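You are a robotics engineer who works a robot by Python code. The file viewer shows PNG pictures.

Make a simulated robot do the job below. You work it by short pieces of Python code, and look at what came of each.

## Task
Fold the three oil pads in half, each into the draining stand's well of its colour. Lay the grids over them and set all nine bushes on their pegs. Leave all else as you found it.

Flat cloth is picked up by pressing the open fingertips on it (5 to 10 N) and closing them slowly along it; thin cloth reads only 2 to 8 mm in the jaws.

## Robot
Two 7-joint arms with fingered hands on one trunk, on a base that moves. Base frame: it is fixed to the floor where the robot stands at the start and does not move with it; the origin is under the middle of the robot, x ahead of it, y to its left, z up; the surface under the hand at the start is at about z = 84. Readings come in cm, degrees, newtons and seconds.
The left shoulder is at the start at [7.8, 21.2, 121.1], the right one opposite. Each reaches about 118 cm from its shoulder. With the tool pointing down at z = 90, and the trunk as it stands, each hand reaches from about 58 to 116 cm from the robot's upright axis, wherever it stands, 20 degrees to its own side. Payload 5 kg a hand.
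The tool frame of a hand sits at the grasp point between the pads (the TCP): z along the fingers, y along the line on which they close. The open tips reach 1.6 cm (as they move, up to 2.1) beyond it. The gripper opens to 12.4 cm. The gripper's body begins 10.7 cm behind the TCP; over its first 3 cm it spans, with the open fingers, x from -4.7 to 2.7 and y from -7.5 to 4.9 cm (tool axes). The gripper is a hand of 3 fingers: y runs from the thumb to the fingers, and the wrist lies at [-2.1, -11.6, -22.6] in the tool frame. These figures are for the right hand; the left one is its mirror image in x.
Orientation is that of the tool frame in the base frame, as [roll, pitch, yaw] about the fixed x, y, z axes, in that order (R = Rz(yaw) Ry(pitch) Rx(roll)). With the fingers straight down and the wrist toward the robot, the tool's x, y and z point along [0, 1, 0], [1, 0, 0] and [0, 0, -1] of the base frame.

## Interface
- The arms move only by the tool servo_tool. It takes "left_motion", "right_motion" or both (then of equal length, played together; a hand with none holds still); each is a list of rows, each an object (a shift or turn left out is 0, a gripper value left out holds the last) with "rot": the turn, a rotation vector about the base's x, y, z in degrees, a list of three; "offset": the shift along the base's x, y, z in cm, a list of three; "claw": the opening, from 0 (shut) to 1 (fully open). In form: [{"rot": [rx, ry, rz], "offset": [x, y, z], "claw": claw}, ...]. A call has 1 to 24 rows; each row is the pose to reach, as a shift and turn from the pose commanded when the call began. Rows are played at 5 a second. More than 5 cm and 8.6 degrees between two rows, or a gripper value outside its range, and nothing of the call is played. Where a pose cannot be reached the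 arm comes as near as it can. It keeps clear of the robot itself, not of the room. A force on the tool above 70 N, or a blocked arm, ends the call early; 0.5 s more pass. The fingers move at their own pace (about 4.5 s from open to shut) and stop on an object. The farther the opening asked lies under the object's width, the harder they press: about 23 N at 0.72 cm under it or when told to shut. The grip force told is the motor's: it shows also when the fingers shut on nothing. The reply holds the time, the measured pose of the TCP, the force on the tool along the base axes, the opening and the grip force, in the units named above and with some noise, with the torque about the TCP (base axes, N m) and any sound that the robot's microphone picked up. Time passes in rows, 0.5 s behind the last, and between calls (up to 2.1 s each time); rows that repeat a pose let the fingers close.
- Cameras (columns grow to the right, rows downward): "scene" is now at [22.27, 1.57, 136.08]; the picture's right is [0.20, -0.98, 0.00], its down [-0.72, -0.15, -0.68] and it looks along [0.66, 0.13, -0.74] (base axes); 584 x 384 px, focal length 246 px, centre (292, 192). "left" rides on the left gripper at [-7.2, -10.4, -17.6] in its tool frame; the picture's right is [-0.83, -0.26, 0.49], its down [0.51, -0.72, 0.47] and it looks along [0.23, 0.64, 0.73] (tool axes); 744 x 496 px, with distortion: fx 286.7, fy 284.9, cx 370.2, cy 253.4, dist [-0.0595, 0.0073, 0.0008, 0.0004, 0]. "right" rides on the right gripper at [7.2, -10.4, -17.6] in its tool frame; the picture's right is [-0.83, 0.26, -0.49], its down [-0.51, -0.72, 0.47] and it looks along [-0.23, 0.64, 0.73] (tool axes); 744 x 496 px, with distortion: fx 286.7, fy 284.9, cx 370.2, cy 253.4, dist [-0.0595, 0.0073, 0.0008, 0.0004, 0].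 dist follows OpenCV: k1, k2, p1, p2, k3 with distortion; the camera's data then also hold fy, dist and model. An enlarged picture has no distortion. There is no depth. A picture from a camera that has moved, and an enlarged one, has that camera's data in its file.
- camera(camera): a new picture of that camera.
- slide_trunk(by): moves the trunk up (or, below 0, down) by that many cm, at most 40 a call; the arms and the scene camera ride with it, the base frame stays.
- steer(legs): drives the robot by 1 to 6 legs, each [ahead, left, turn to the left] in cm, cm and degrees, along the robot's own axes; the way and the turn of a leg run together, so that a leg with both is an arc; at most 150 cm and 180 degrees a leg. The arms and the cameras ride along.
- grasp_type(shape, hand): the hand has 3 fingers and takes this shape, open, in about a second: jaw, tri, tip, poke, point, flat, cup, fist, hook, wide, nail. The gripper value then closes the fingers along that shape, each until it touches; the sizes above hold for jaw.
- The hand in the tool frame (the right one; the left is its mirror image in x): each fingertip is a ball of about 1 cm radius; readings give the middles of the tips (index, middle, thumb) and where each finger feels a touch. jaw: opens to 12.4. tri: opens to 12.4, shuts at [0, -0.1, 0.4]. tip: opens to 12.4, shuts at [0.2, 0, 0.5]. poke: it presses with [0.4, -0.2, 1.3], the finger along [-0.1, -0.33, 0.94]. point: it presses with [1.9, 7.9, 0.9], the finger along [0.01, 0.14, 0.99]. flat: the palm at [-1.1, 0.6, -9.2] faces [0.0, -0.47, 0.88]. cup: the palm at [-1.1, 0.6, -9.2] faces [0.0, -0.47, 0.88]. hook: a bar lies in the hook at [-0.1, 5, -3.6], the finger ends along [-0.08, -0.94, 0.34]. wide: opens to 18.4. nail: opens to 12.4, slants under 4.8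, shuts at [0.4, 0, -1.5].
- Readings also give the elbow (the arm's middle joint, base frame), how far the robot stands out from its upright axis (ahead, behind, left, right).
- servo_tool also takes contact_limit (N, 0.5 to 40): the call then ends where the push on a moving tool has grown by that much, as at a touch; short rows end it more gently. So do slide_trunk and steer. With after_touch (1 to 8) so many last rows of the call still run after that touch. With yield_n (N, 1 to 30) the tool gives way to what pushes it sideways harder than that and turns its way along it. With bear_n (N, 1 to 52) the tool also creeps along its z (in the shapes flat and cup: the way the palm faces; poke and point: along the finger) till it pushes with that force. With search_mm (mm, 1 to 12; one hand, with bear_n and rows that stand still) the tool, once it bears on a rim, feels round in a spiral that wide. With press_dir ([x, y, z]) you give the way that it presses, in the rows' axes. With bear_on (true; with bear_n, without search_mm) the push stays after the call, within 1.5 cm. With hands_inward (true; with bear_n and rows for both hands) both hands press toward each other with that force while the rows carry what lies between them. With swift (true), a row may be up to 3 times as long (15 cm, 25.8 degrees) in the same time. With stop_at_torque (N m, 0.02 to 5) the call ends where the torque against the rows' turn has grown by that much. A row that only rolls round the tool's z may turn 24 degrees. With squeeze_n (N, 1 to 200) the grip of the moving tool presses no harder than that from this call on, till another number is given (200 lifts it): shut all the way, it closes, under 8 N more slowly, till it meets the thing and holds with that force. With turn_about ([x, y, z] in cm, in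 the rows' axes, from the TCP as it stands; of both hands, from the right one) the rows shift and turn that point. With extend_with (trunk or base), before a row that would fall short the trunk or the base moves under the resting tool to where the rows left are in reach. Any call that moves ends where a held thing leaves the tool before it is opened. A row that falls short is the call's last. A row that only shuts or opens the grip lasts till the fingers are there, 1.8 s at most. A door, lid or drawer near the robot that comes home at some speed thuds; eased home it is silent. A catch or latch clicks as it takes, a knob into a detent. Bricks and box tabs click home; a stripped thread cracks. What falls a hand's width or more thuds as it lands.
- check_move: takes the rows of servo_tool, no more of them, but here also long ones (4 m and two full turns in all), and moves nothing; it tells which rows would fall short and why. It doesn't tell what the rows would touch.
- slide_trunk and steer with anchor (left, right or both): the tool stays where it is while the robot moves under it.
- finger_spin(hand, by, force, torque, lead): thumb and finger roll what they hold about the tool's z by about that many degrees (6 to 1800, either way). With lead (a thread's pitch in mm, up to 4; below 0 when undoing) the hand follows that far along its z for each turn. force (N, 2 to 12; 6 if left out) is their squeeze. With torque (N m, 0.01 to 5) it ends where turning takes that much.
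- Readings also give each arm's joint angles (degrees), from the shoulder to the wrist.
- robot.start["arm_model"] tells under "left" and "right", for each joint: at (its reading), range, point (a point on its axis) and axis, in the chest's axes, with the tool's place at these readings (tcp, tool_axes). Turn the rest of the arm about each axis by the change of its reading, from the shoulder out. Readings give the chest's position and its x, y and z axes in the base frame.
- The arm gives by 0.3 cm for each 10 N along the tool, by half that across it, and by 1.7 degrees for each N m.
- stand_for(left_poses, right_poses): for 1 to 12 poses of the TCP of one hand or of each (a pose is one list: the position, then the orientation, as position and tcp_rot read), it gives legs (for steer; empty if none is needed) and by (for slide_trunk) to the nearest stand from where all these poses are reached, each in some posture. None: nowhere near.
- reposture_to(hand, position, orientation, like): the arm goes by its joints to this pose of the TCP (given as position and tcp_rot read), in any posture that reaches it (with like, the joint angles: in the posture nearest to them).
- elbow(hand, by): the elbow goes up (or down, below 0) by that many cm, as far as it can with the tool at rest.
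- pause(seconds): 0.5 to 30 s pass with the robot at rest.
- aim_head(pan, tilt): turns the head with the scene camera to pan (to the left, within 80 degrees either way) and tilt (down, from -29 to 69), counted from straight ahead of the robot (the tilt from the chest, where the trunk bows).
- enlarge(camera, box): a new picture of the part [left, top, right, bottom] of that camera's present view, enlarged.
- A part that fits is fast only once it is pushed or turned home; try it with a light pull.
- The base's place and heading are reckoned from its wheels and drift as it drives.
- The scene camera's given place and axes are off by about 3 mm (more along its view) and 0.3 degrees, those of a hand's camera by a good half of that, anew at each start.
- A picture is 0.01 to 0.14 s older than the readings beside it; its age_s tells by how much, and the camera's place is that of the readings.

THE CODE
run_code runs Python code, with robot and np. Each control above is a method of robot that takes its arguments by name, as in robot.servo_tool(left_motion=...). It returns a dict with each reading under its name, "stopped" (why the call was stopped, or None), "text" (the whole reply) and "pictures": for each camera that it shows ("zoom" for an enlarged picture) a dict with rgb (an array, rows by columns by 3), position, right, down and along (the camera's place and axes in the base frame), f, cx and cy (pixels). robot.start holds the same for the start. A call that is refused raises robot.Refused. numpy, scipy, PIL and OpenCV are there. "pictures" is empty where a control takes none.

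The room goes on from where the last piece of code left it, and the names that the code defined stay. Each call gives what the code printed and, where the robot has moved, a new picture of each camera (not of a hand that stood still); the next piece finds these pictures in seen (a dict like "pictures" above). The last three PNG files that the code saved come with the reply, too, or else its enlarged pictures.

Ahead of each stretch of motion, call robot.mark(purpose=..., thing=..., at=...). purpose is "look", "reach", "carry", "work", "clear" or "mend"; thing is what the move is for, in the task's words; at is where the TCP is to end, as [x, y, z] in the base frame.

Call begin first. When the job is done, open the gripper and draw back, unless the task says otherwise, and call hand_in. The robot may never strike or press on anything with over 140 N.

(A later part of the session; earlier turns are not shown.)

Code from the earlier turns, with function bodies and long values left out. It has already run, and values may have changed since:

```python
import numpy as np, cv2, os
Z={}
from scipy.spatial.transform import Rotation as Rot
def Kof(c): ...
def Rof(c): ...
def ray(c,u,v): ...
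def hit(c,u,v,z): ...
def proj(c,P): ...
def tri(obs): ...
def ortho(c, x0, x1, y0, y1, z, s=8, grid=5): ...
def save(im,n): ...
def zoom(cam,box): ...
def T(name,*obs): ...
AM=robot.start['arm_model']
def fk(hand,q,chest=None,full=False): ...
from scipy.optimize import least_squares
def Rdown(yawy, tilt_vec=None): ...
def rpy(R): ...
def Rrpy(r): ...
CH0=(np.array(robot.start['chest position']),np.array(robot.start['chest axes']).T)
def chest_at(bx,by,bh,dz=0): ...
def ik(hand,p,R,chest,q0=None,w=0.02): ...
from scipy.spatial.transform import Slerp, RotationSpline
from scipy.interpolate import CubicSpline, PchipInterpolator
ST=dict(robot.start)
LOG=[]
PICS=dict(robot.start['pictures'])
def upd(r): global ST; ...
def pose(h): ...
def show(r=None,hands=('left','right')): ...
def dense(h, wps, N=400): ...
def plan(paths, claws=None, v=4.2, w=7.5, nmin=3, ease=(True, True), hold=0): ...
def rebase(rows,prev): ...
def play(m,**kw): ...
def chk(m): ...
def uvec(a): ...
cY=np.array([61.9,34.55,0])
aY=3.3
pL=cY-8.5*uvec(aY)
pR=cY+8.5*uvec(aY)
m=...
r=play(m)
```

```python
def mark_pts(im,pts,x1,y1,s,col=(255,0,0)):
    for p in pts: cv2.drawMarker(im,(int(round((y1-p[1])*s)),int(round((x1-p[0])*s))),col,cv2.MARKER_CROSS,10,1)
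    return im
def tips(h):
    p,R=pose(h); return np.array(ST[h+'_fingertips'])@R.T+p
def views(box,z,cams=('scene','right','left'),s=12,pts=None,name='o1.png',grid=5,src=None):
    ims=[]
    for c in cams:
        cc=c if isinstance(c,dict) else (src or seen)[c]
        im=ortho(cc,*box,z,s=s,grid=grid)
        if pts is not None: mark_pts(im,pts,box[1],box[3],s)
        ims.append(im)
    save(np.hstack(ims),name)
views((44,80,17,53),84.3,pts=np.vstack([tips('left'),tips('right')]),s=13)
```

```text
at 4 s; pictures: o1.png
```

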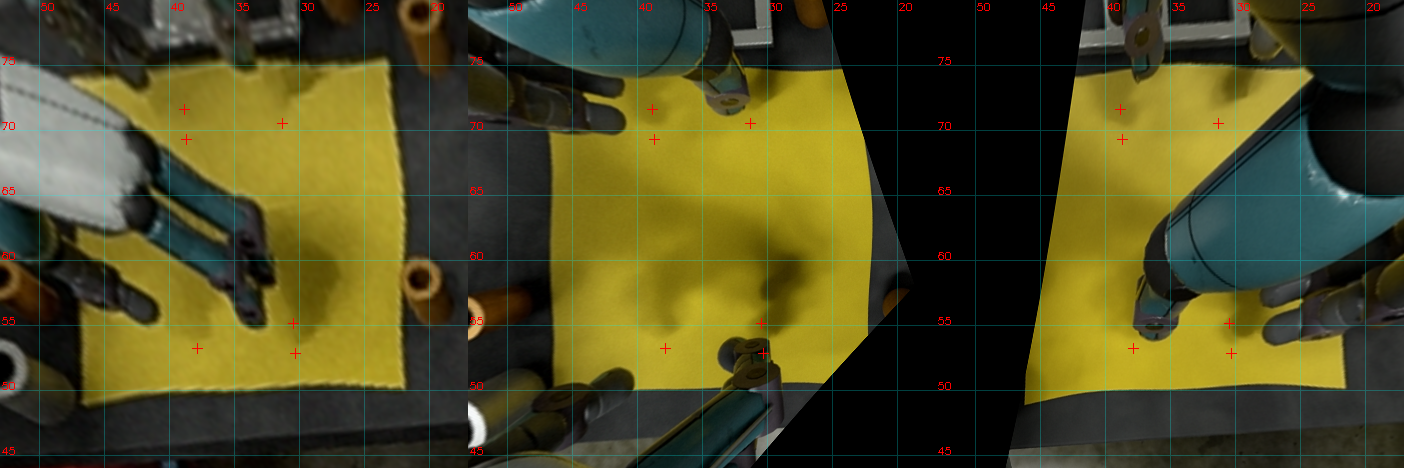

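```python
m=plan({'left':[([53.7,34.05,86.7],Rdown(aY-90))],'right':[([70.5,34.85,86.7],Rdown(aY+90))]},v=1.5)
r=play(m); show(r)
still=lambda n,c=None:[({'offset':[0,0,0]} if c is None else {'offset':[0,0,0],'claw':c}) for _ in range(n)]
r=upd(robot.servo_tool(left_motion=still(6),right_motion=still(6),bear_n=7)); show(r)
print(ST['left_fingertips'],ST['right_fingertips'])
```

```text
left p [53.67, 34.11, 86.74] r [-179.7, 0.1, 3.4] F [0.1, -0.1, -0.5] T [-0.03, 0.03, -0.01] w 5.42 g 0.1 q [39.2, 54.2, -2.1, 116.4, 92.7, -92.9, -54.9]
right p [70.52, 34.79, 86.79] r [-179.9, -0.1, -176.8] F [-0.5, -0.2, 0.3] T [0.01, -0.08, -0.04] w 5.42 g 0.1 q [103.1, -1.6, -80.8, 68.3, 88.7, -59.7, -29.3]
base [-0.29, -0.08, 0.3] t 5.2
  > left joints allow a turn about the tool's z of: [120.0, -130.0]
  > right joints allow a turn about the tool's z of: [70.0, -60.0]
left p [53.69, 34.07, 85.53] r [-179.9, -0.1, 3.4] F [1.1, 0.5, 5.9] T [-0.14, 0.01, 0.02] w 5.46 g 0.0 q [38.1, 53.8, -2.3, 115.9, 91.9, -92.1, -56.1]
right p [70.53, 34.86, 85.55] r [179.5, -0.1, -176.5] F [0.7, -1.1, 7.5] T [0.22, 0.05, -0.07] w 5.46 g 0.1 q [101.9, -1.7, -80.6, 67.6, 88.5, -59.0, -30.8]
base [-0.29, -0.08, 0.3] t 6.8
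  > left_mean force: [0.4, 0.16, 1.27]
  > right_mean force: [0.25, -0.29, 2.55]
  > left joints allow a turn about the tool's z of: [120.0, -130.0]
  > right joints allow a turn about the tool's z of: [70.0, -50.0]
[[-0.83, 3.52, 0.54], [1.57, 3.57, 0.42], [0.07, -3.82, 0.26]] [[0.81, 3.65, 0.53], [-1.47, 3.61, 0.5], [0.03, -3.75, 0.29]]
at 7 s; pictures: scene, right, left
```

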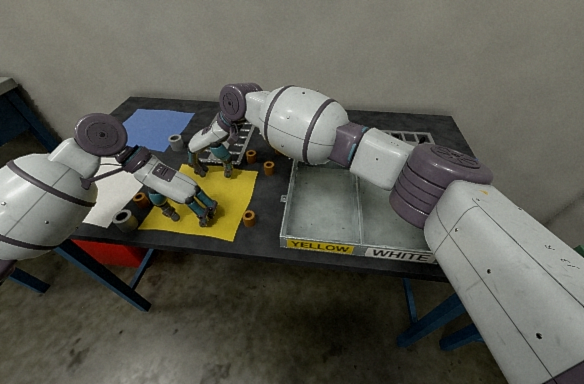

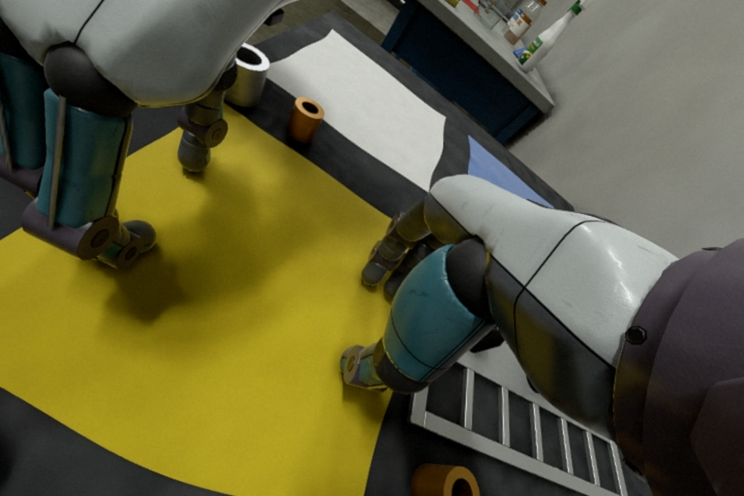

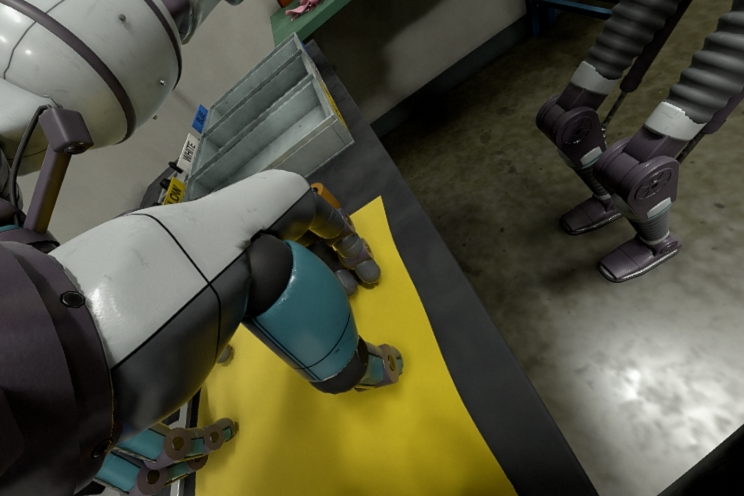

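```python
robot.mark(purpose='work',thing='yellow oil pad',at=[70.5,34.85,85.5])
def rows_tilt(rx,n=4): return [{'rot':[rx*min(1,(i+1)/2),0,0],'offset':[0,0,0]} for i in range(n)]
r=upd(robot.servo_tool(left_motion=rows_tilt(-1.9),right_motion=rows_tilt(1.9),bear_n=8)); show(r)
print(tips('left'),tips('right'))
okL=abs(ST['left_ft_torque'][0])/max(ST['left_contact_force'][2],1)<0.025; okR=abs(ST['right_ft_torque'][0])/max(ST['right_contact_force'][2],1)<0.025
print(okL,okR)
if okL and okR:
    cl=[{'offset':[0,0,0],'claw':float(c)} for c in np.r_[np.linspace(0.44,0,13)[1:],0,0,0]]
    r=upd(robot.servo_tool(left_motion=cl,right_motion=cl,bear_n=8)); show(r)
    print(ST['left_fingertips'],ST['right_fingertips'])
```

```text
left p [53.64, 34.08, 85.58] r [178.9, -0.2, 3.0] F [0.2, -0.2, 10.2] T [0.36, -0.05, 0.01] w 5.53 g 0.1 q [37.6, 53.6, -1.6, 115.5, 93.0, -91.9, -57.1]
right p [70.49, 34.84, 85.64] r [178.3, 0.2, -176.5] F [0.9, -0.1, 6.9] T [-0.21, 0.0, 0.02] w 5.53 g 0.2 q [101.4, -1.1, -80.1, 68.5, 88.3, -58.2, -31.0]
base [-0.29, -0.08, 0.3] t 8.2
  > left_mean force: [0.46, 0.06, 8.42]
  > right_mean force: [0.68, -0.24, 8.29]
  > left joints allow a turn about the tool's z of: [140.0, -130.0]
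  > right joints allow a turn about the tool's z of: [80.0, -60.0]
[[53.01 30.37 85.11]
 [55.41 30.37 85.15]
 [53.48 37.75 85.09]] [[69.48 38.58 85.27]
 [71.75 38.72 85.26]
 [70.64 31.05 85.15]]
False False
at 8 s; pictures: scene
```

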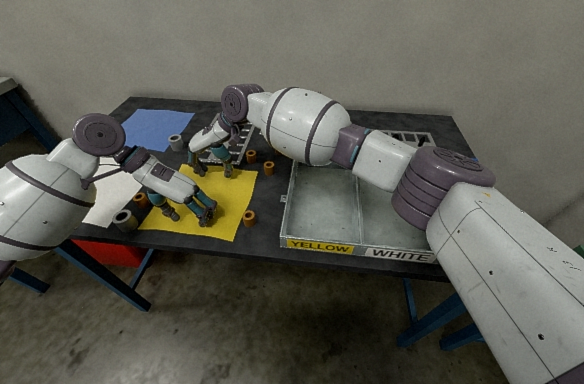

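```python
cs=np.r_[0.44,np.linspace(0.44,0,13)[1:],0,0,0]
r=upd(robot.servo_tool(left_motion=[{'rot':[1.05,0,0],'claw':float(c)} for c in cs],right_motion=[{'rot':[-0.9,0,0],'claw':float(c)} for c in cs],bear_n=8)); show(r)
print(ST['left_fingertips'],ST['right_fingertips'])
```

```text
left p [53.67, 33.99, 85.41] r [179.1, -0.2, 3.0] F [1.8, 0.5, 7.7] T [-0.07, 0.1, -0.02] w 0.73 g 23.3 q [37.8, 53.6, -2.0, 115.5, 92.7, -91.8, -57.1]
right p [70.47, 34.86, 85.4] r [178.5, 0.3, -176.4] F [-0.7, -1.7, 8.7] T [0.09, 0.13, 0.03] w 0.42 g 23.4 q [101.2, -1.3, -80.0, 68.2, 87.9, -58.4, -31.1]
base [-0.29, -0.08, 0.3] t 15.5
  > left_mean force: [0.96, -1.1, 7.69]
  > right_mean force: [0.09, 0.46, 7.74]
  > left joints allow a turn about the tool's z of: [140.0, -130.0]
  > right joints allow a turn about the tool's z of: [80.0, -60.0]
[[-0.78, 1.21, 0.31], [1.67, 0.88, 0.33], [-0.15, -0.65, 0.1]] [[0.83, 0.88, 0.29], [-1.63, 0.83, 0.24], [0.06, -0.3, 0.03]]
at 16 s; pictures: scene, right, left
```

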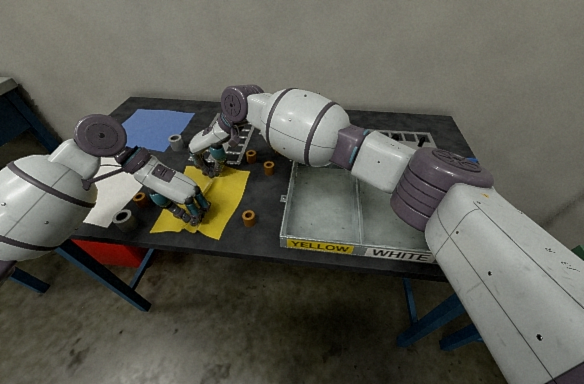

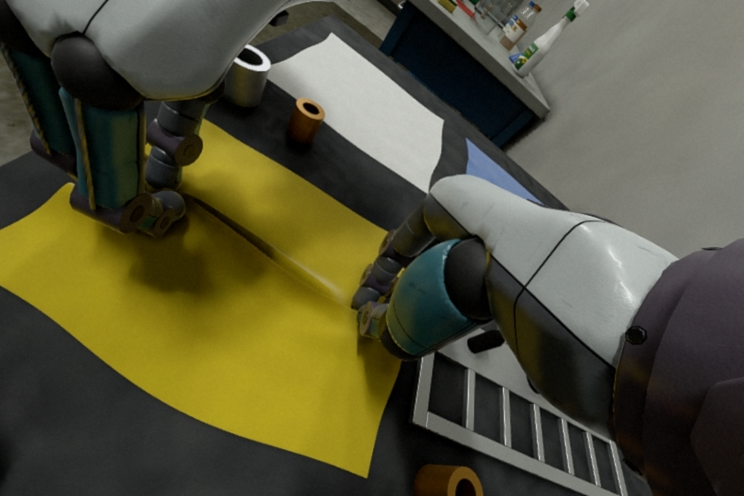

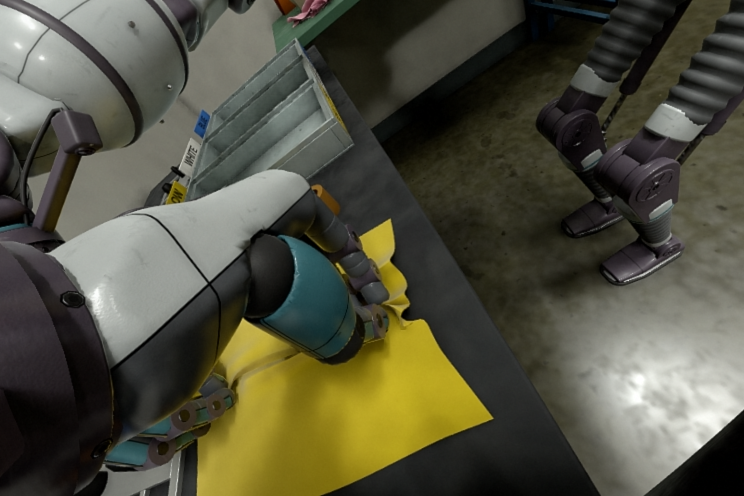

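```python
views((44,80,17,53),84.1,pts=np.vstack([tips('left'),tips('right')]),s=13)
z1=zoom('right',[120,150,420,350]); z2=zoom('left',[200,220,470,400])
save(z1['rgb'],'z1.png'); save(z2['rgb'],'z2.png')
```

```text
at 16 s; pictures: o1.png, z1.png, z2.png
```

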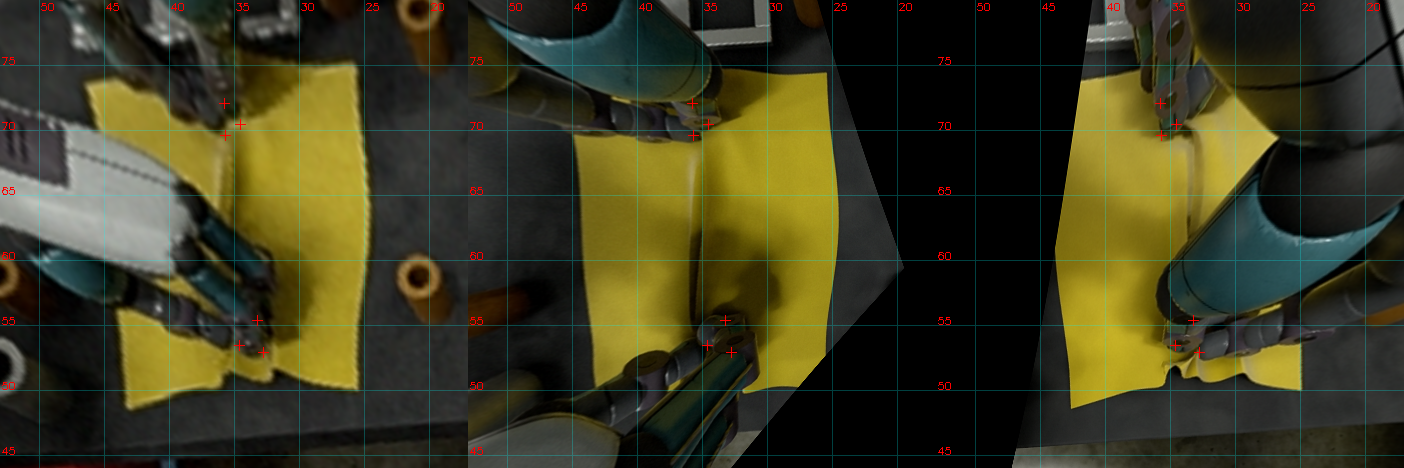

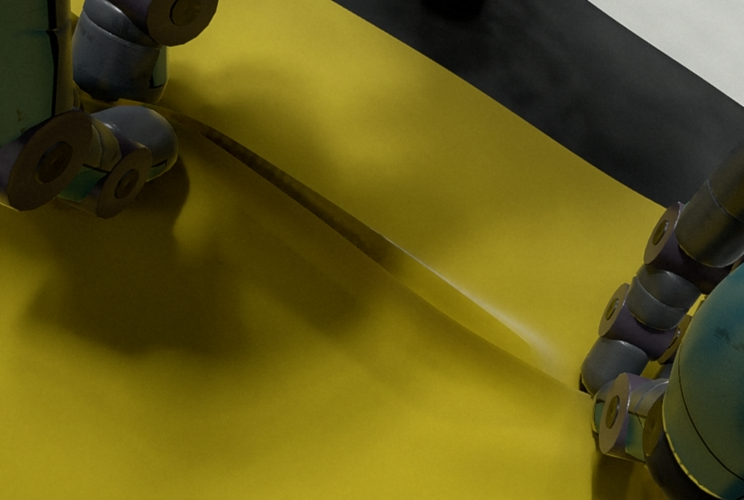

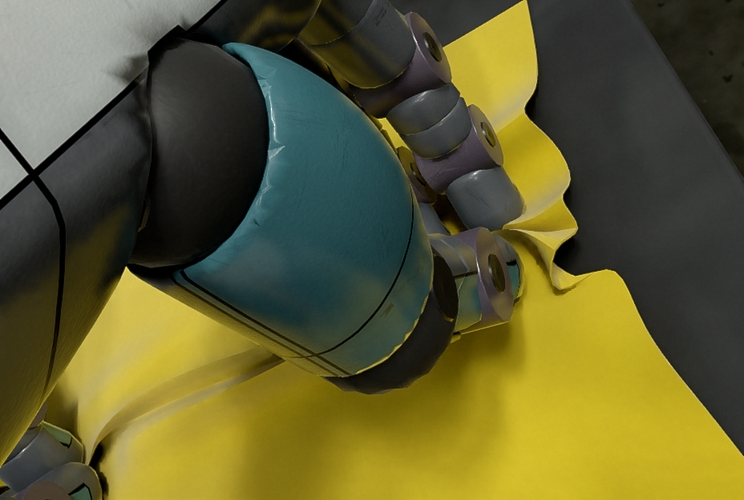

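```python
robot.mark(purpose='carry',thing='yellow oil pad',at=[70.5,33,102.5])
m=plan({'left':[([53.67,34.0,96],Rdown(aY-90)),([54.0,31,102.5],Rdown(aY-90))],'right':[([70.47,34.9,96],Rdown(aY+90)),([70.9,31.9,102.5],Rdown(aY+90))]},v=2.0)
r=play(m); show(r)
```

```text
STOPPED: stopped in row 12 (right hand): the held thing left the tool; the commanded pose is now the measured one
left p [53.99, 31.13, 102.16] r [-179.7, 0.4, 3.4] F [0.0, 0.2, 0.0] T [-0.02, 0.01, -0.01] w 0.32 g 22.8 q [59.3, 58.8, -8.6, 119.6, 104.0, -97.5, -40.1]
right p [70.96, 31.88, 102.04] r [-179.7, -0.2, -176.9] F [0.0, -0.3, -0.2] T [0.07, 0.01, 0.0] w 0.0 g 0.1 q [112.0, 1.3, -74.5, 73.1, 93.3, -68.8, -24.7]
base [-0.29, -0.08, 0.3] t 18.7
  > left joints allow a turn about the tool's z of: [110.0, -120.0]
  > right joints allow a turn about the tool's z of: [70.0, -70.0]
  > stopped in row 12 (right hand): the held thing left the tool; the commanded pose is now the measured one
at 19 s; pictures: scene, right, left
```

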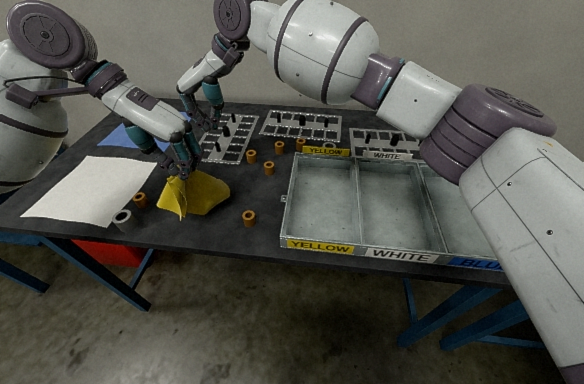

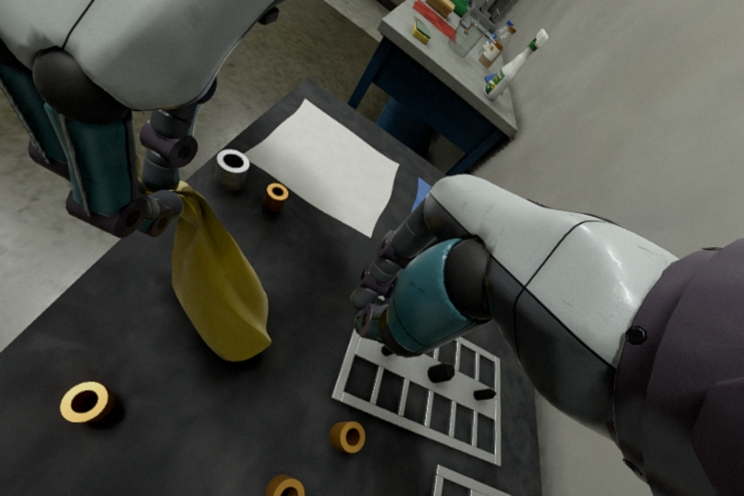

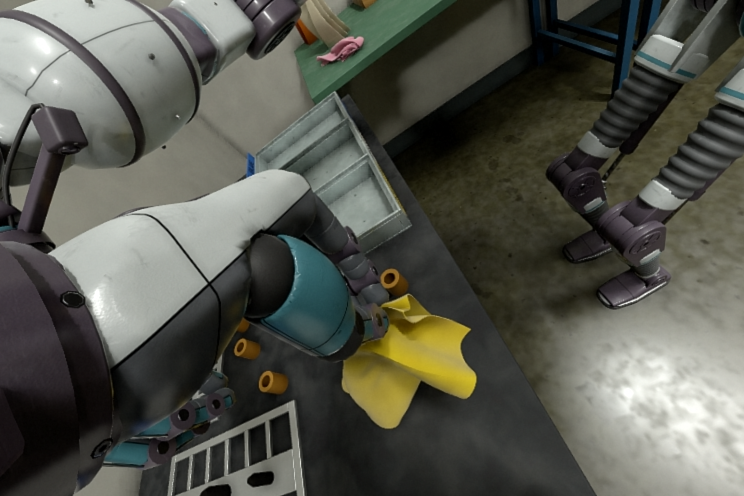

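```python
z1=zoom('right',[110,160,350,380]); z2=zoom('left',[290,270,520,440]); z3=zoom('scene',[135,150,255,230])
save(z1['rgb'],'z1.png'); save(z2['rgb'],'z2.png'); save(z3['rgb'],'z3.png')
print(ST['left_fingertips'],ST['right_fingertips'])
print(r['text'])
```

```text
[[-0.72, 1.26, 0.42], [1.52, 0.7, 0.31], [-0.07, -0.72, 0.17]] [[0.88, 0.95, 0.49], [-1.48, 0.77, 0.46], [-0.09, -0.52, 0.19]]
time_s: 18.7
left_position: [53.99, 31.13, 102.16]
left_tcp_rot: [-179.7, 0.4, 3.4]
left_contact_force: [0.0, 0.2, 0.0]
left_ft_torque: [-0.02, 0.01, -0.01]
left_width: 0.32
left_grasp_force: 22.8
left_shape: jaw
left_fingertips: [[-0.72, 1.26, 0.42], [1.52, 0.7, 0.31], [-0.07, -0.72, 0.17]]
left_joint angles: [59.3, 58.8, -8.6, 119.6, 104.0, -97.5, -40.1]
left_elbow: [23.4, 61.81, 101.0]
right_position: [70.96, 31.88, 102.04]
right_tcp_rot: [-179.7, -0.2, -176.9]
right_contact_force: [0.0, -0.3, -0.2]
right_ft_torque: [0.07, 0.01, 0.0]
right_width: 0.0
right_grasp_force: 0.1
right_shape: jaw
right_fingertips: [[0.88, 0.95, 0.49], [-1.48, 0.77, 0.46], [-0.09, -0.52, 0.19]]
right_joint angles: [112.0, 1.3, -74.5, 73.1, 93.3, -68.8, -24.7]
right_elbow: [55.41, -18.8, 115.92]
left joints allow a turn about the tool's z of: [110.0, -120.0]
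right joints allow a turn about the tool's z of: [70.0, -70.0]
trunk travel left (down, up): [-40.6, 15.8]
robot x, y, heading: [-0.29, -0.08, 0.3]
stands out: [80.0, 27.0, 72.0, 28.0]
chest position: [5.99, 0.01, 122.05]
chest axes: [[0.872, 0.0, -0.4896], [0.0, 1.0, 0.0], [0.4896, 0.0, 0.872]]
head pan, tilt: [11.4, 47.5]
stopped in row 12 (right hand): the held thing left the tool; the commanded pose is now the measured one
at 20 s; pictures: z1.png, z2.png, z3.png
```

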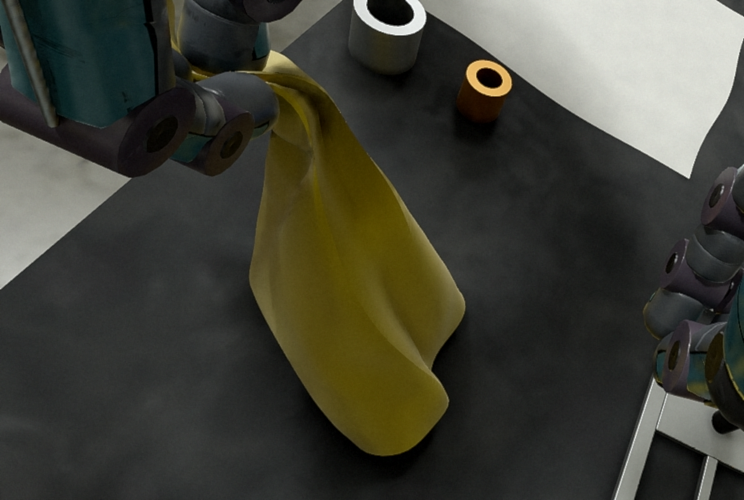

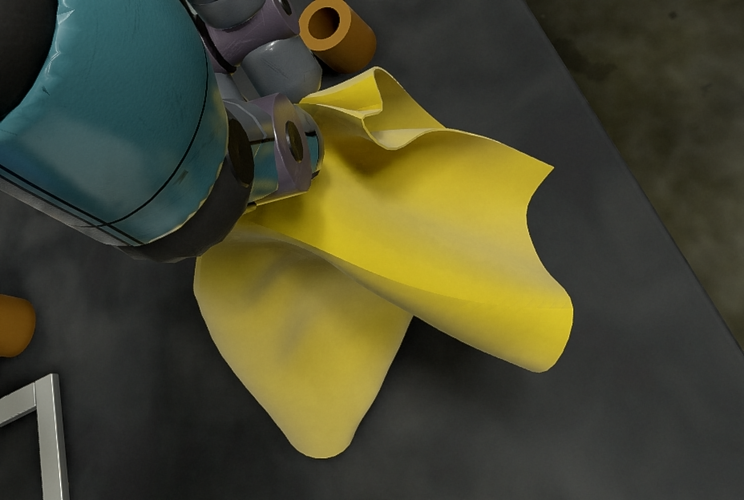

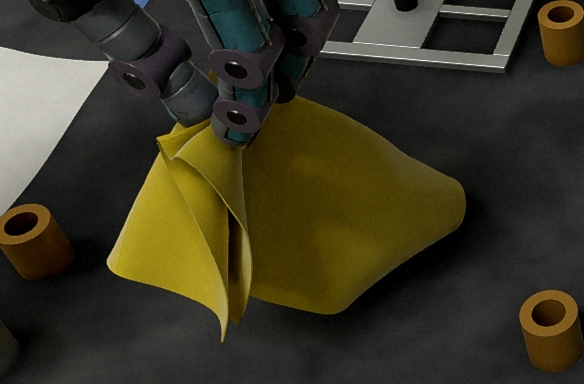

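```python
m=plan({'left':[([58,32.5,110],Rdown(aY-90)),([70,34.5,113.5],Rdown(aY-90))],'right':[([73,20,103],Rdown(aY+90)),([73,12,103],Rdown(aY+90))]},v=2.4,claws={'right':(0,0.55,0,0.9)},hold=2)
chk(m)
robot.mark(purpose='mend',thing='yellow oil pad',at=[70,34.5,113.5])
r=play(m); show(r)
```

```text
15 rows: every row is in reach
left fingertips at the last pose, as now bent (base frame): [[69.4, 33.3, 113.1], [71.5, 33.9, 113.2], [70.0, 35.2, 113.3]]
right fingertips at the last pose, as now bent (base frame): [[72.1, 12.7, 102.5], [74.5, 12.6, 102.5], [73.2, 11.3, 102.7]]
left p [70.01, 34.52, 113.5] r [179.9, -0.2, 3.5] F [0.1, 0.1, -0.1] T [-0.02, 0.02, -0.01] w 0.32 g 23.5 q [95.2, 53.3, -33.9, 90.4, 105.9, -103.1, -48.0]
right p [73.02, 12.01, 103.0] r [-179.8, 0.0, -176.9] F [-0.2, -0.3, -0.2] T [0.07, -0.02, -0.01] w 6.65 g 0.1 q [109.6, 21.7, -70.4, 87.3, 98.3, -73.4, -30.7]
base [-0.29, -0.08, 0.3] t 23.5
  > left_mean force: [0.13, 0.29, -0.11]
  > right_mean force: [0.02, -0.26, -0.09]
  > left joints allow a turn about the tool's z of: [110.0, -230.0]
  > right joints allow a turn about the tool's z of: [200.0, -140.0]
at 24 s; pictures: scene, right, left
```

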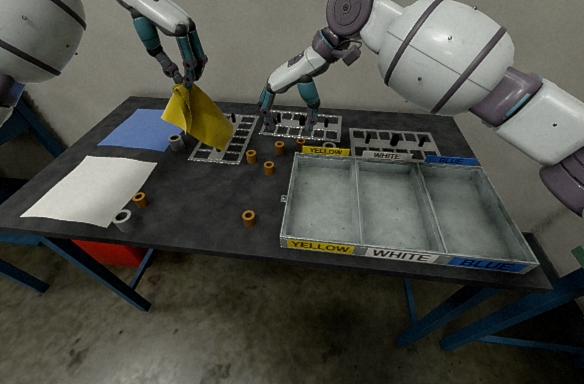

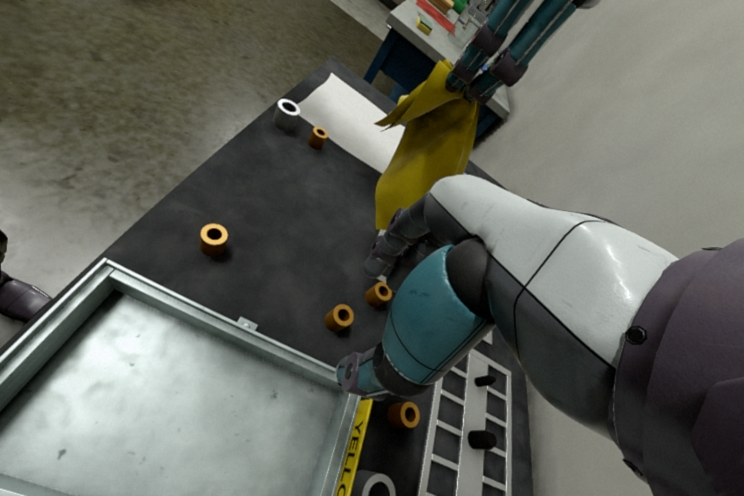

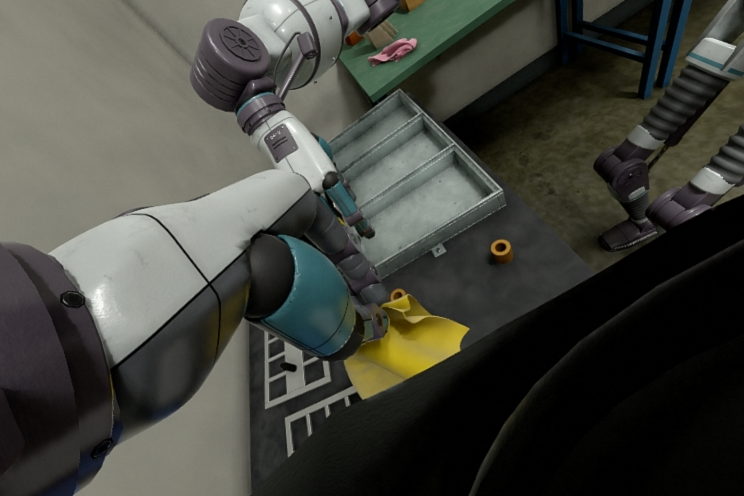

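```python
z1=zoom('scene',[135,72,267,160]); z2=zoom('right',[290,50,560,240]); z3=zoom('left',[310,280,490,410])
save(z1['rgb'],'z1.png'); save(z2['rgb'],'z2.png'); save(z3['rgb'],'z3.png')
STAND0=seen['scene']
```

```text
at 24 s; pictures: z1.png, z2.png, z3.png
```

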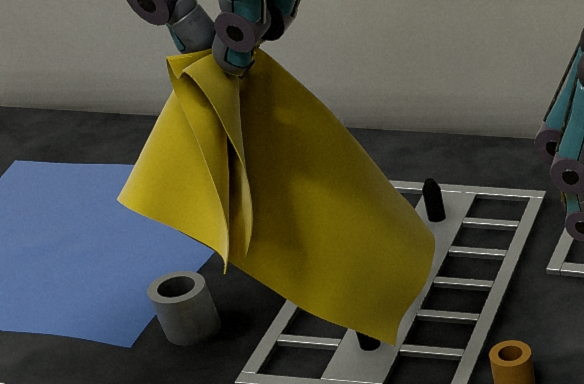

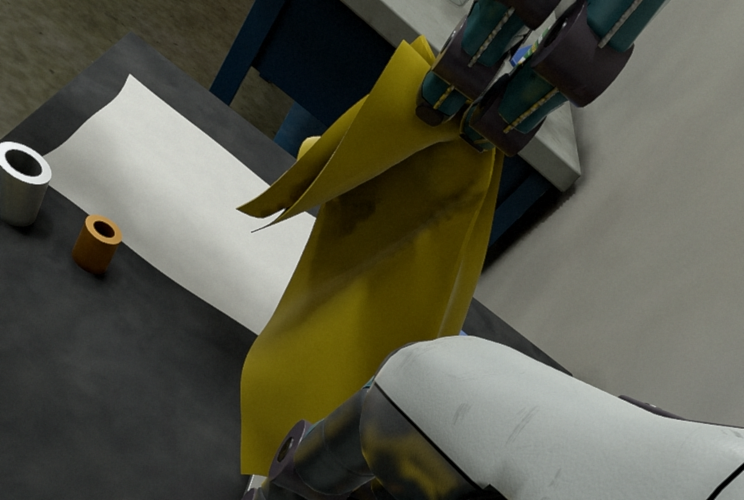

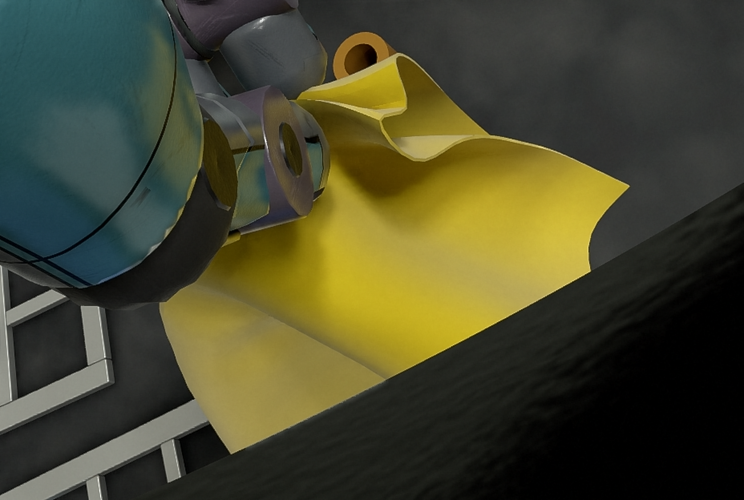

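```python
Z['y1'],Z['y2'],Z['y3']=z1,z2,z3
T('far corner',('y1',393,347),('y2',242,474))
T('near corner a',('y1',226,273),('y2',236,209),('y3',629,186))
T('near corner b',('y1',246,263),('y2',250,232))
T('near corner b alt',('y1',226,273),('y2',250,232))
T('lobe',('y1',118,202),('y2',312,137))
T('bend',('y1',228,275),('y2',262,335))
# rays
for nm,(u,v) in dict(ridge=(435,245),corner=(393,347),lobe=(118,202)).items():
    d=ray(z1,u,v);o=np.array(z1['position'])
    print(nm,[(np.round(o+d*(x-o[0])/d[0],1).tolist(),round(float(np.linalg.norm(o+d*(x-o[0])/d[0]-[70,34.5,113])),1)) for x in (66,69,72,75,78)])
z4=zoom('scene',[195,105,255,160]); z5=zoom('right',[350,120,490,240])
save(cv2.convertScaleAbs(z4['rgb'],alpha=1.6),'z1.png'); save(cv2.convertScaleAbs(z5['rgb'],alpha=1.6),'z2.png')
```

```text
far corner [73.54 31.68 91.69] [0.17 0.17]
near corner a [ 64.83  34.99 102.99] [0.22 0.12 0.19]
near corner b [ 66.03  34.72 102.68] [0.16 0.16]
near corner b alt [ 66.01  36.17 101.88] [0.15 0.15]
lobe [ 65.94  40.99 105.63] [0.18 0.18]
bend [70.27 38.94 97.08] [1.52 1.52]
ridge [([66.0, 23.5, 105.4], 13.9), ([69.0, 25.1, 103.3], 13.6), ([72.0, 26.6, 101.2], 14.3), ([75.0, 28.1, 99.1], 16.1), ([78.0, 29.6, 97.0], 18.5)]
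corner [([66.0, 27.3, 98.4], 16.8), ([69.0, 29.1, 95.8], 18.1), ([72.0, 30.9, 93.2], 20.3), ([75.0, 32.6, 90.6], 23.0), ([78.0, 34.4, 88.0], 26.2)]
lobe [([66.0, 41.1, 105.8], 10.5), ([69.0, 43.8, 103.7], 13.2), ([72.0, 46.5, 101.6], 16.6), ([75.0, 49.2, 99.6], 20.5), ([78.0, 51.9, 97.5], 24.6)]
at 24 s; pictures: z1.png, z2.png
```

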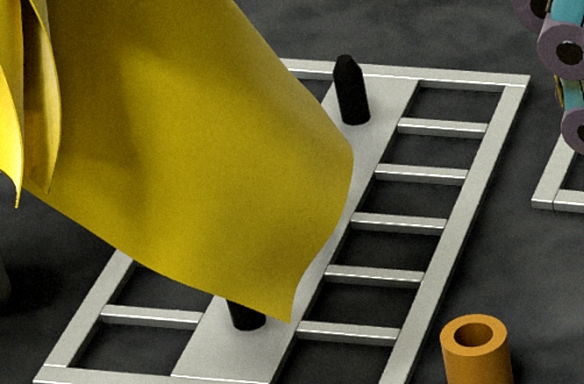

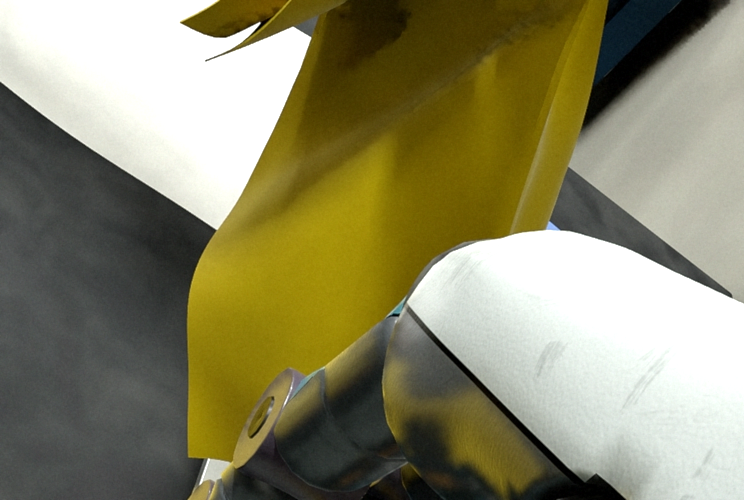

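```python
m=plan({'left':[([63,35,108],Rdown(aY-90))]},v=2.0,hold=2)
robot.mark(purpose='mend',thing='yellow oil pad',at=[63,35,108])
r=play(m); show(r)
z1=zoom('scene',[135,100,267,188]); z2=zoom('right',[230,70,470,240]); z3=zoom('left',[290,280,530,450])
save(cv2.convertScaleAbs(z1['rgb'],alpha=1.3),'z1.png'); save(cv2.convertScaleAbs(z2['rgb'],alpha=1.4),'z2.png'); save(z3['rgb'],'z3.png')
```

```text
left p [63.0, 34.95, 107.96] r [179.9, 0.1, 3.0] F [-0.2, 0.0, -0.1] T [0.0, -0.02, 0.02] w 0.32 g 23.4 q [83.1, 62.0, -29.7, 103.0, 109.5, -96.5, -47.7]
right p [73.05, 12.01, 102.98] r [-179.8, 0.0, -176.9] F [0.1, -0.4, -0.1] T [0.08, 0.01, 0.0] w 6.65 g 0.0 q [109.6, 21.7, -70.4, 87.3, 98.3, -73.4, -30.7]
base [-0.29, -0.08, 0.3] t 26.2
  > left_mean force: [-0.09, 0.07, 0.0]
  > right_mean force: [-0.07, -0.38, -0.22]
  > left joints allow a turn about the tool's z of: [130.0, -210.0]
at 27 s; pictures: scene, left, z1.png, z2.png, z3.png
```

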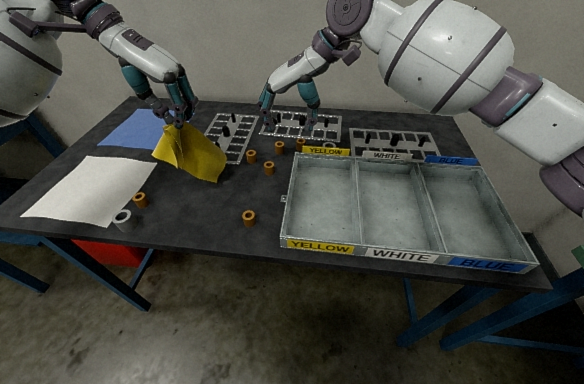

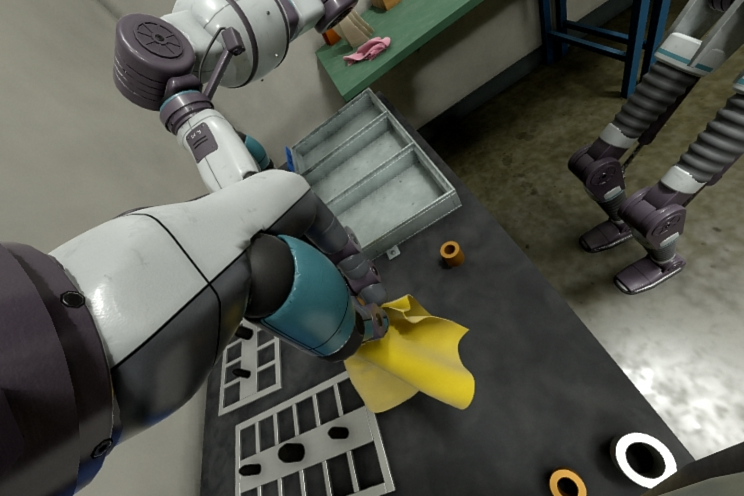

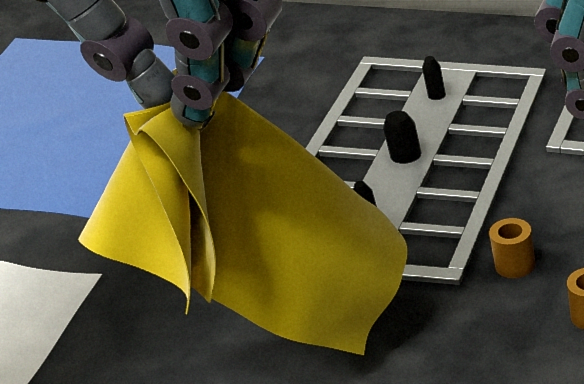

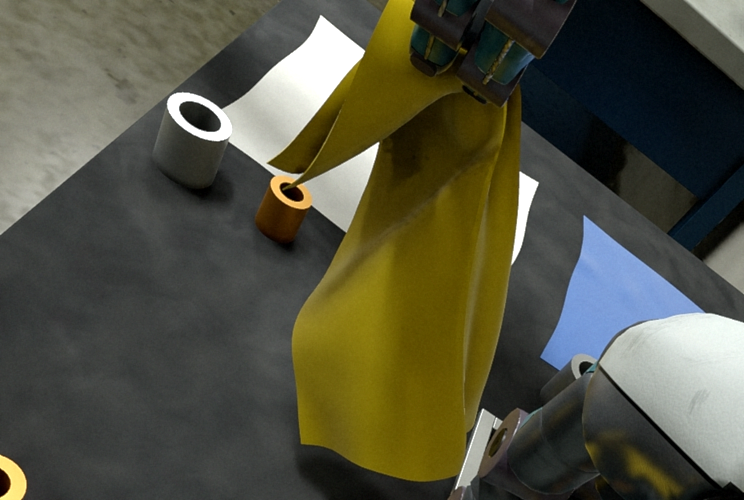

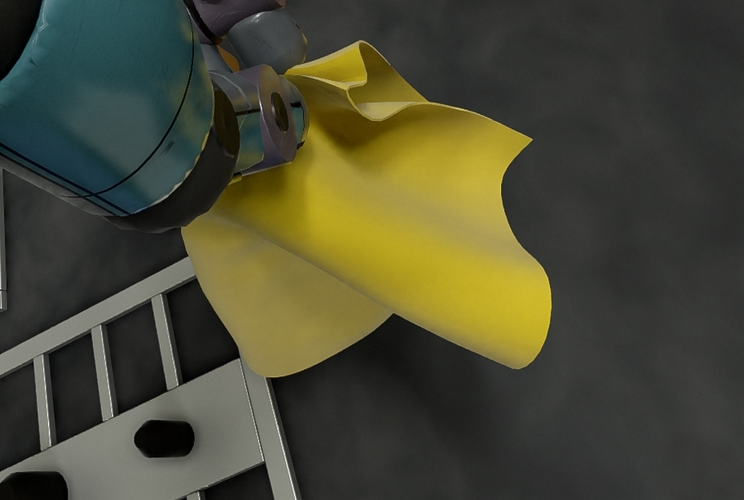

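```python
Z['w1']=zoom('scene',[280,140,380,206]); Z['w2']=zoom('scene',[400,140,500,206]); Z['w3']=zoom('scene',[340,115,460,194])
Z['g1']=zoom('right',[0,240,200,380]); Z['g2']=zoom('right',[250,330,450,470])
Z['y1'],Z['y2'],Z['y3']=z1,z2,z3
T('near corner L',('y1',187,314),('y2',267,163),('y3',531,139))
T('near corner R',('y1',210,302),('y2',291,190))
T('far corner R',('y1',364,354),('y2',301,443))
save(Z['w1']['rgb'],'z1.png'); save(Z['w3']['rgb'],'z2.png'); save(Z['g1']['rgb'],'z3.png')
```

```text
near corner L [57.84 35.44 97.57] [0.2  0.09 0.15]
near corner R [59.36 35.38 97.06] [0.04 0.04]
far corner R [66.37 31.84 86.74] [0.16 0.16]
at 28 s; pictures: z1.png, z2.png, z3.png
```

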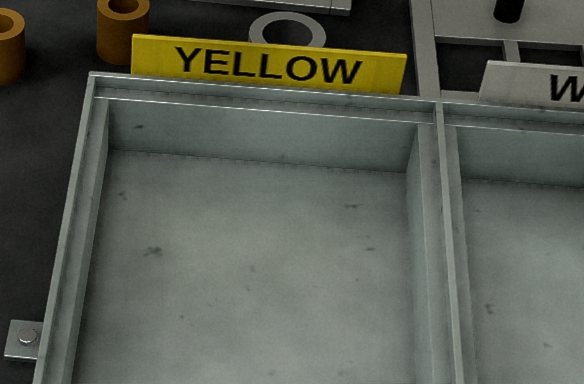

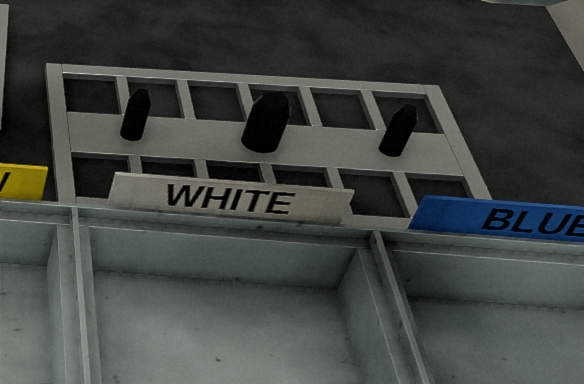

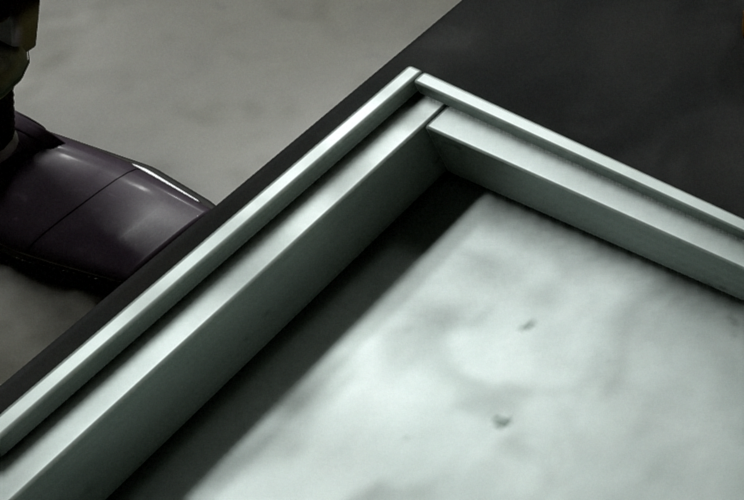

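```python
T('outer NL',('s2',52,217),('g1',412,68))
T('outer FL',('w1',90,72),('r3',323,62),('l1',384,181))
T('ledge FL',('w1',110,99),('r3',333,98))
T('floor FL',('w1',107,149),('r3',321,124))
for z in (88.0,88.2,88.4): print(z,'ledge NL',hit(Z['g1'],428,128,z),'FL',hit(Z['w1'],110,99,z),'FR',hit(Z['w1'],418,124,z))
for z in (84.3,84.5): print(z,'floor NL',hit(Z['g1'],446,170,z),'FL',hit(Z['w1'],107,149,z),'FR',hit(Z['w1'],407,172,z))
print('outer NL',hit(Z['g1'],412,68,89.1))
aS=4.23
def Rs(h,roll,pitch=0,yaw=aS):
    # natural pose, rolled outward by roll, fingers leaned ahead by pitch
    s=-1 if h=='left' else 1
    return Rot.from_euler('z',yaw,degrees=True).as_matrix()@Rot.from_euler('y',-pitch,degrees=True).as_matrix()@Rot.from_euler('x',s*roll,degrees=True).as_matrix()@Rdown(0)
print(Rs('left',30)[:,2],Rs('right',30)[:,2])
for h,y in [('left',6),('right',-2)]:
  for roll in (30,45,60):
    for pitch in (0,20):
      o=[]
      for x,z in [(77,110),(66,98),(56,89)]:
        q,e,mg=ik(h,np.array([x,y,z]),Rs(h,roll,pitch),CH0,q0=np.array(ST[h+'_joint angles'])); o.append('e%.1f m%2.0f %s'%(e,mg,np.round(q).astype(int)))
      print(h,roll,pitch,' | '.join(o))
```

```text
outer NL [51.14 10.02 89.05] [0.11 0.11]
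outer FL [80.54 12.13 89.2 ] [0.2  0.26 0.15]
ledge FL [79.24 10.83 88.69] [0.2 0.2]
floor FL [79.42 10.8  85.15] [0.35 0.35]
88.0 ledge NL [52.25  8.96 88.  ] FL [79.97 11.15 88.  ] FR [81.14 -4.71 88.  ]
88.2 ledge NL [52.34  8.91 88.2 ] FL [79.73 11.11 88.2 ] FR [80.89 -4.68 88.2 ]
88.4 ledge NL [52.43  8.86 88.4 ] FL [79.49 11.07 88.4 ] FR [80.65 -4.66 88.4 ]
84.3 floor NL [52.02  9.   84.3 ] FL [80.22 11.28 84.3 ] FR [81.58 -4.76 84.3 ]
84.5 floor NL [52.1   8.95 84.5 ] FL [80.   11.24 84.5 ] FR [81.35 -4.74 84.5 ]
outer NL [51.17  9.89 89.1 ]
[ 0.04 -0.5  -0.87] [-0.04  0.5  -0.87]
left 30 0 e0.0 m32 [107  47 -66 112  63 -68  78] | e0.0 m15 [ 92  54 -65 129  48 -67  89] | e0.0 m 4 [ 70  56 -59 140  32 -68  92]
left 30 20 e0.0 m22 [ 93  48 -55 122  38 -65  78] | e0.0 m 8 [ 69  50 -48 136  21 -66  81] | e0.0 m 0 [ 38  44 -34 144   6 -64  72]
left 45 0 e0.0 m31 [ 96  50 -56 113  64 -57  80] | e0.0 m15 [ 72  54 -47 129  48 -56  85] | e0.0 m 6 [ 48  55 -39 138  33 -53  86]
left 45 20 e0.0 m24 [ 80  47 -42 120  42 -51  75] | e0.0 m11 [ 54  49 -34 133  27 -49  77] | e0.0 m 4 [ 25  39 -20 140  21 -45  62]
left 60 0 e0.0 m30 [ 81  48 -42 114  65 -48  79] | e0.0 m17 [ 58  53 -36 127  51 -42  83] | e0.0 m 9 [ 39  57 -35 135  34 -33  90]
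left 60 20 e0.0 m27 [ 67  42 -30 117  52 -40  65] | e0.0 m16 [ 46  48 -28 128  37 -31  72] | e0.0 m10 [ 82  68 -93 134 135  31 -19]
right 30 0 e0.0 m35 [108  44 -66 109  67 -66  70] | e0.0 m18 [ 94  50 -66 126  52 -64  81] | e0.0 m 7 [ 77  53 -65 137  36 -64  87]
right 30 20 e0.0 m26 [ 96  46 -58 118  44 -58  72] | e0.0 m11 [ 74  49 -53 133  26 -59  78] | e0.0 m 3 [ 59  53 -57 141   7 -57  85]
right 45 0 e0.0 m35 [ 97  46 -57 109  70 -56  70] | e0.0 m19 [ 78  52 -53 125  55 -52  78] | e0.0 m 9 [ 65  57 -56 135  38 -47  87]
right 45 20 e0.0 m28 [ 88  48 -53 116  51 -43  70] | e0.0 m14 [ 69  53 -51 130  31 -39  81] | e0.0 m 7 [ 42  51 -39 137  18 -38  76]
right 60 0 e0.0 m35 [ 86  46 -47 109  75 -46  69] | e0.0 m21 [ 71  54 -51 123  60 -35  78] | e0.0 m13 [ 58  60 -54 131  39 -27  90]
right 60 20 e0.0 m31 [ 78  46 -44 113  64 -31  60] | e0.0 m19 [ 58  51 -42 125  46 -24  68] | e0.0 m13 [ 90  64 -99 131 132  25 -15]
at 28 s; pictures: none, as the robot has not moved
```

```python
robot.mark(purpose='mend',thing='yellow oil pad',at=[53,35,108])
r=upd(robot.steer(legs=[[-10,0,0]])); show(r)
m=plan({'left':[([60,27,115.5],Rot.from_euler('z',-55,degrees=True).as_matrix()@Rs('left',15,5)),([70,12,116],Rs('left',40,10))],
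        'right':[([66,0,106],Rot.from_euler('z',50,degrees=True).as_matrix()@Rs('right',25,5)),([69,-10,110],Rs('right',55,10))]},v=3.2,w=6.5,hold=3,claws={'right':0.45})
chk(m)
```

```text
left p [53.0, 34.88, 107.9] r [179.9, 0.1, 2.9] F [0.1, 0.0, -0.1] T [0.0, 0.03, -0.01] w 0.32 g 23.2 q [83.1, 62.0, -29.7, 103.0, 109.5, -96.5, -47.7]
right p [62.99, 11.88, 102.95] r [-179.8, 0.0, -177.0] F [-0.5, -0.2, 0.0] T [0.03, -0.08, -0.06] w 6.65 g 0.1 q [109.6, 21.7, -70.4, 87.4, 98.3, -73.4, -30.6]
base [-10.1, 0.1, -0.1] t 29.6
21 rows: every row is in reach
left fingertips at the last pose, as now bent (base frame): [[71.2, 11.3, 116.4], [70.8, 13.0, 115.0], [69.3, 11.8, 115.8]]
right fingertips at the last pose, as now bent (base frame): [[73.1, -8.8, 111.3], [73.6, -10.2, 109.2], [64.5, -10.0, 109.0]]
at 30 s; pictures: scene, right, left
```

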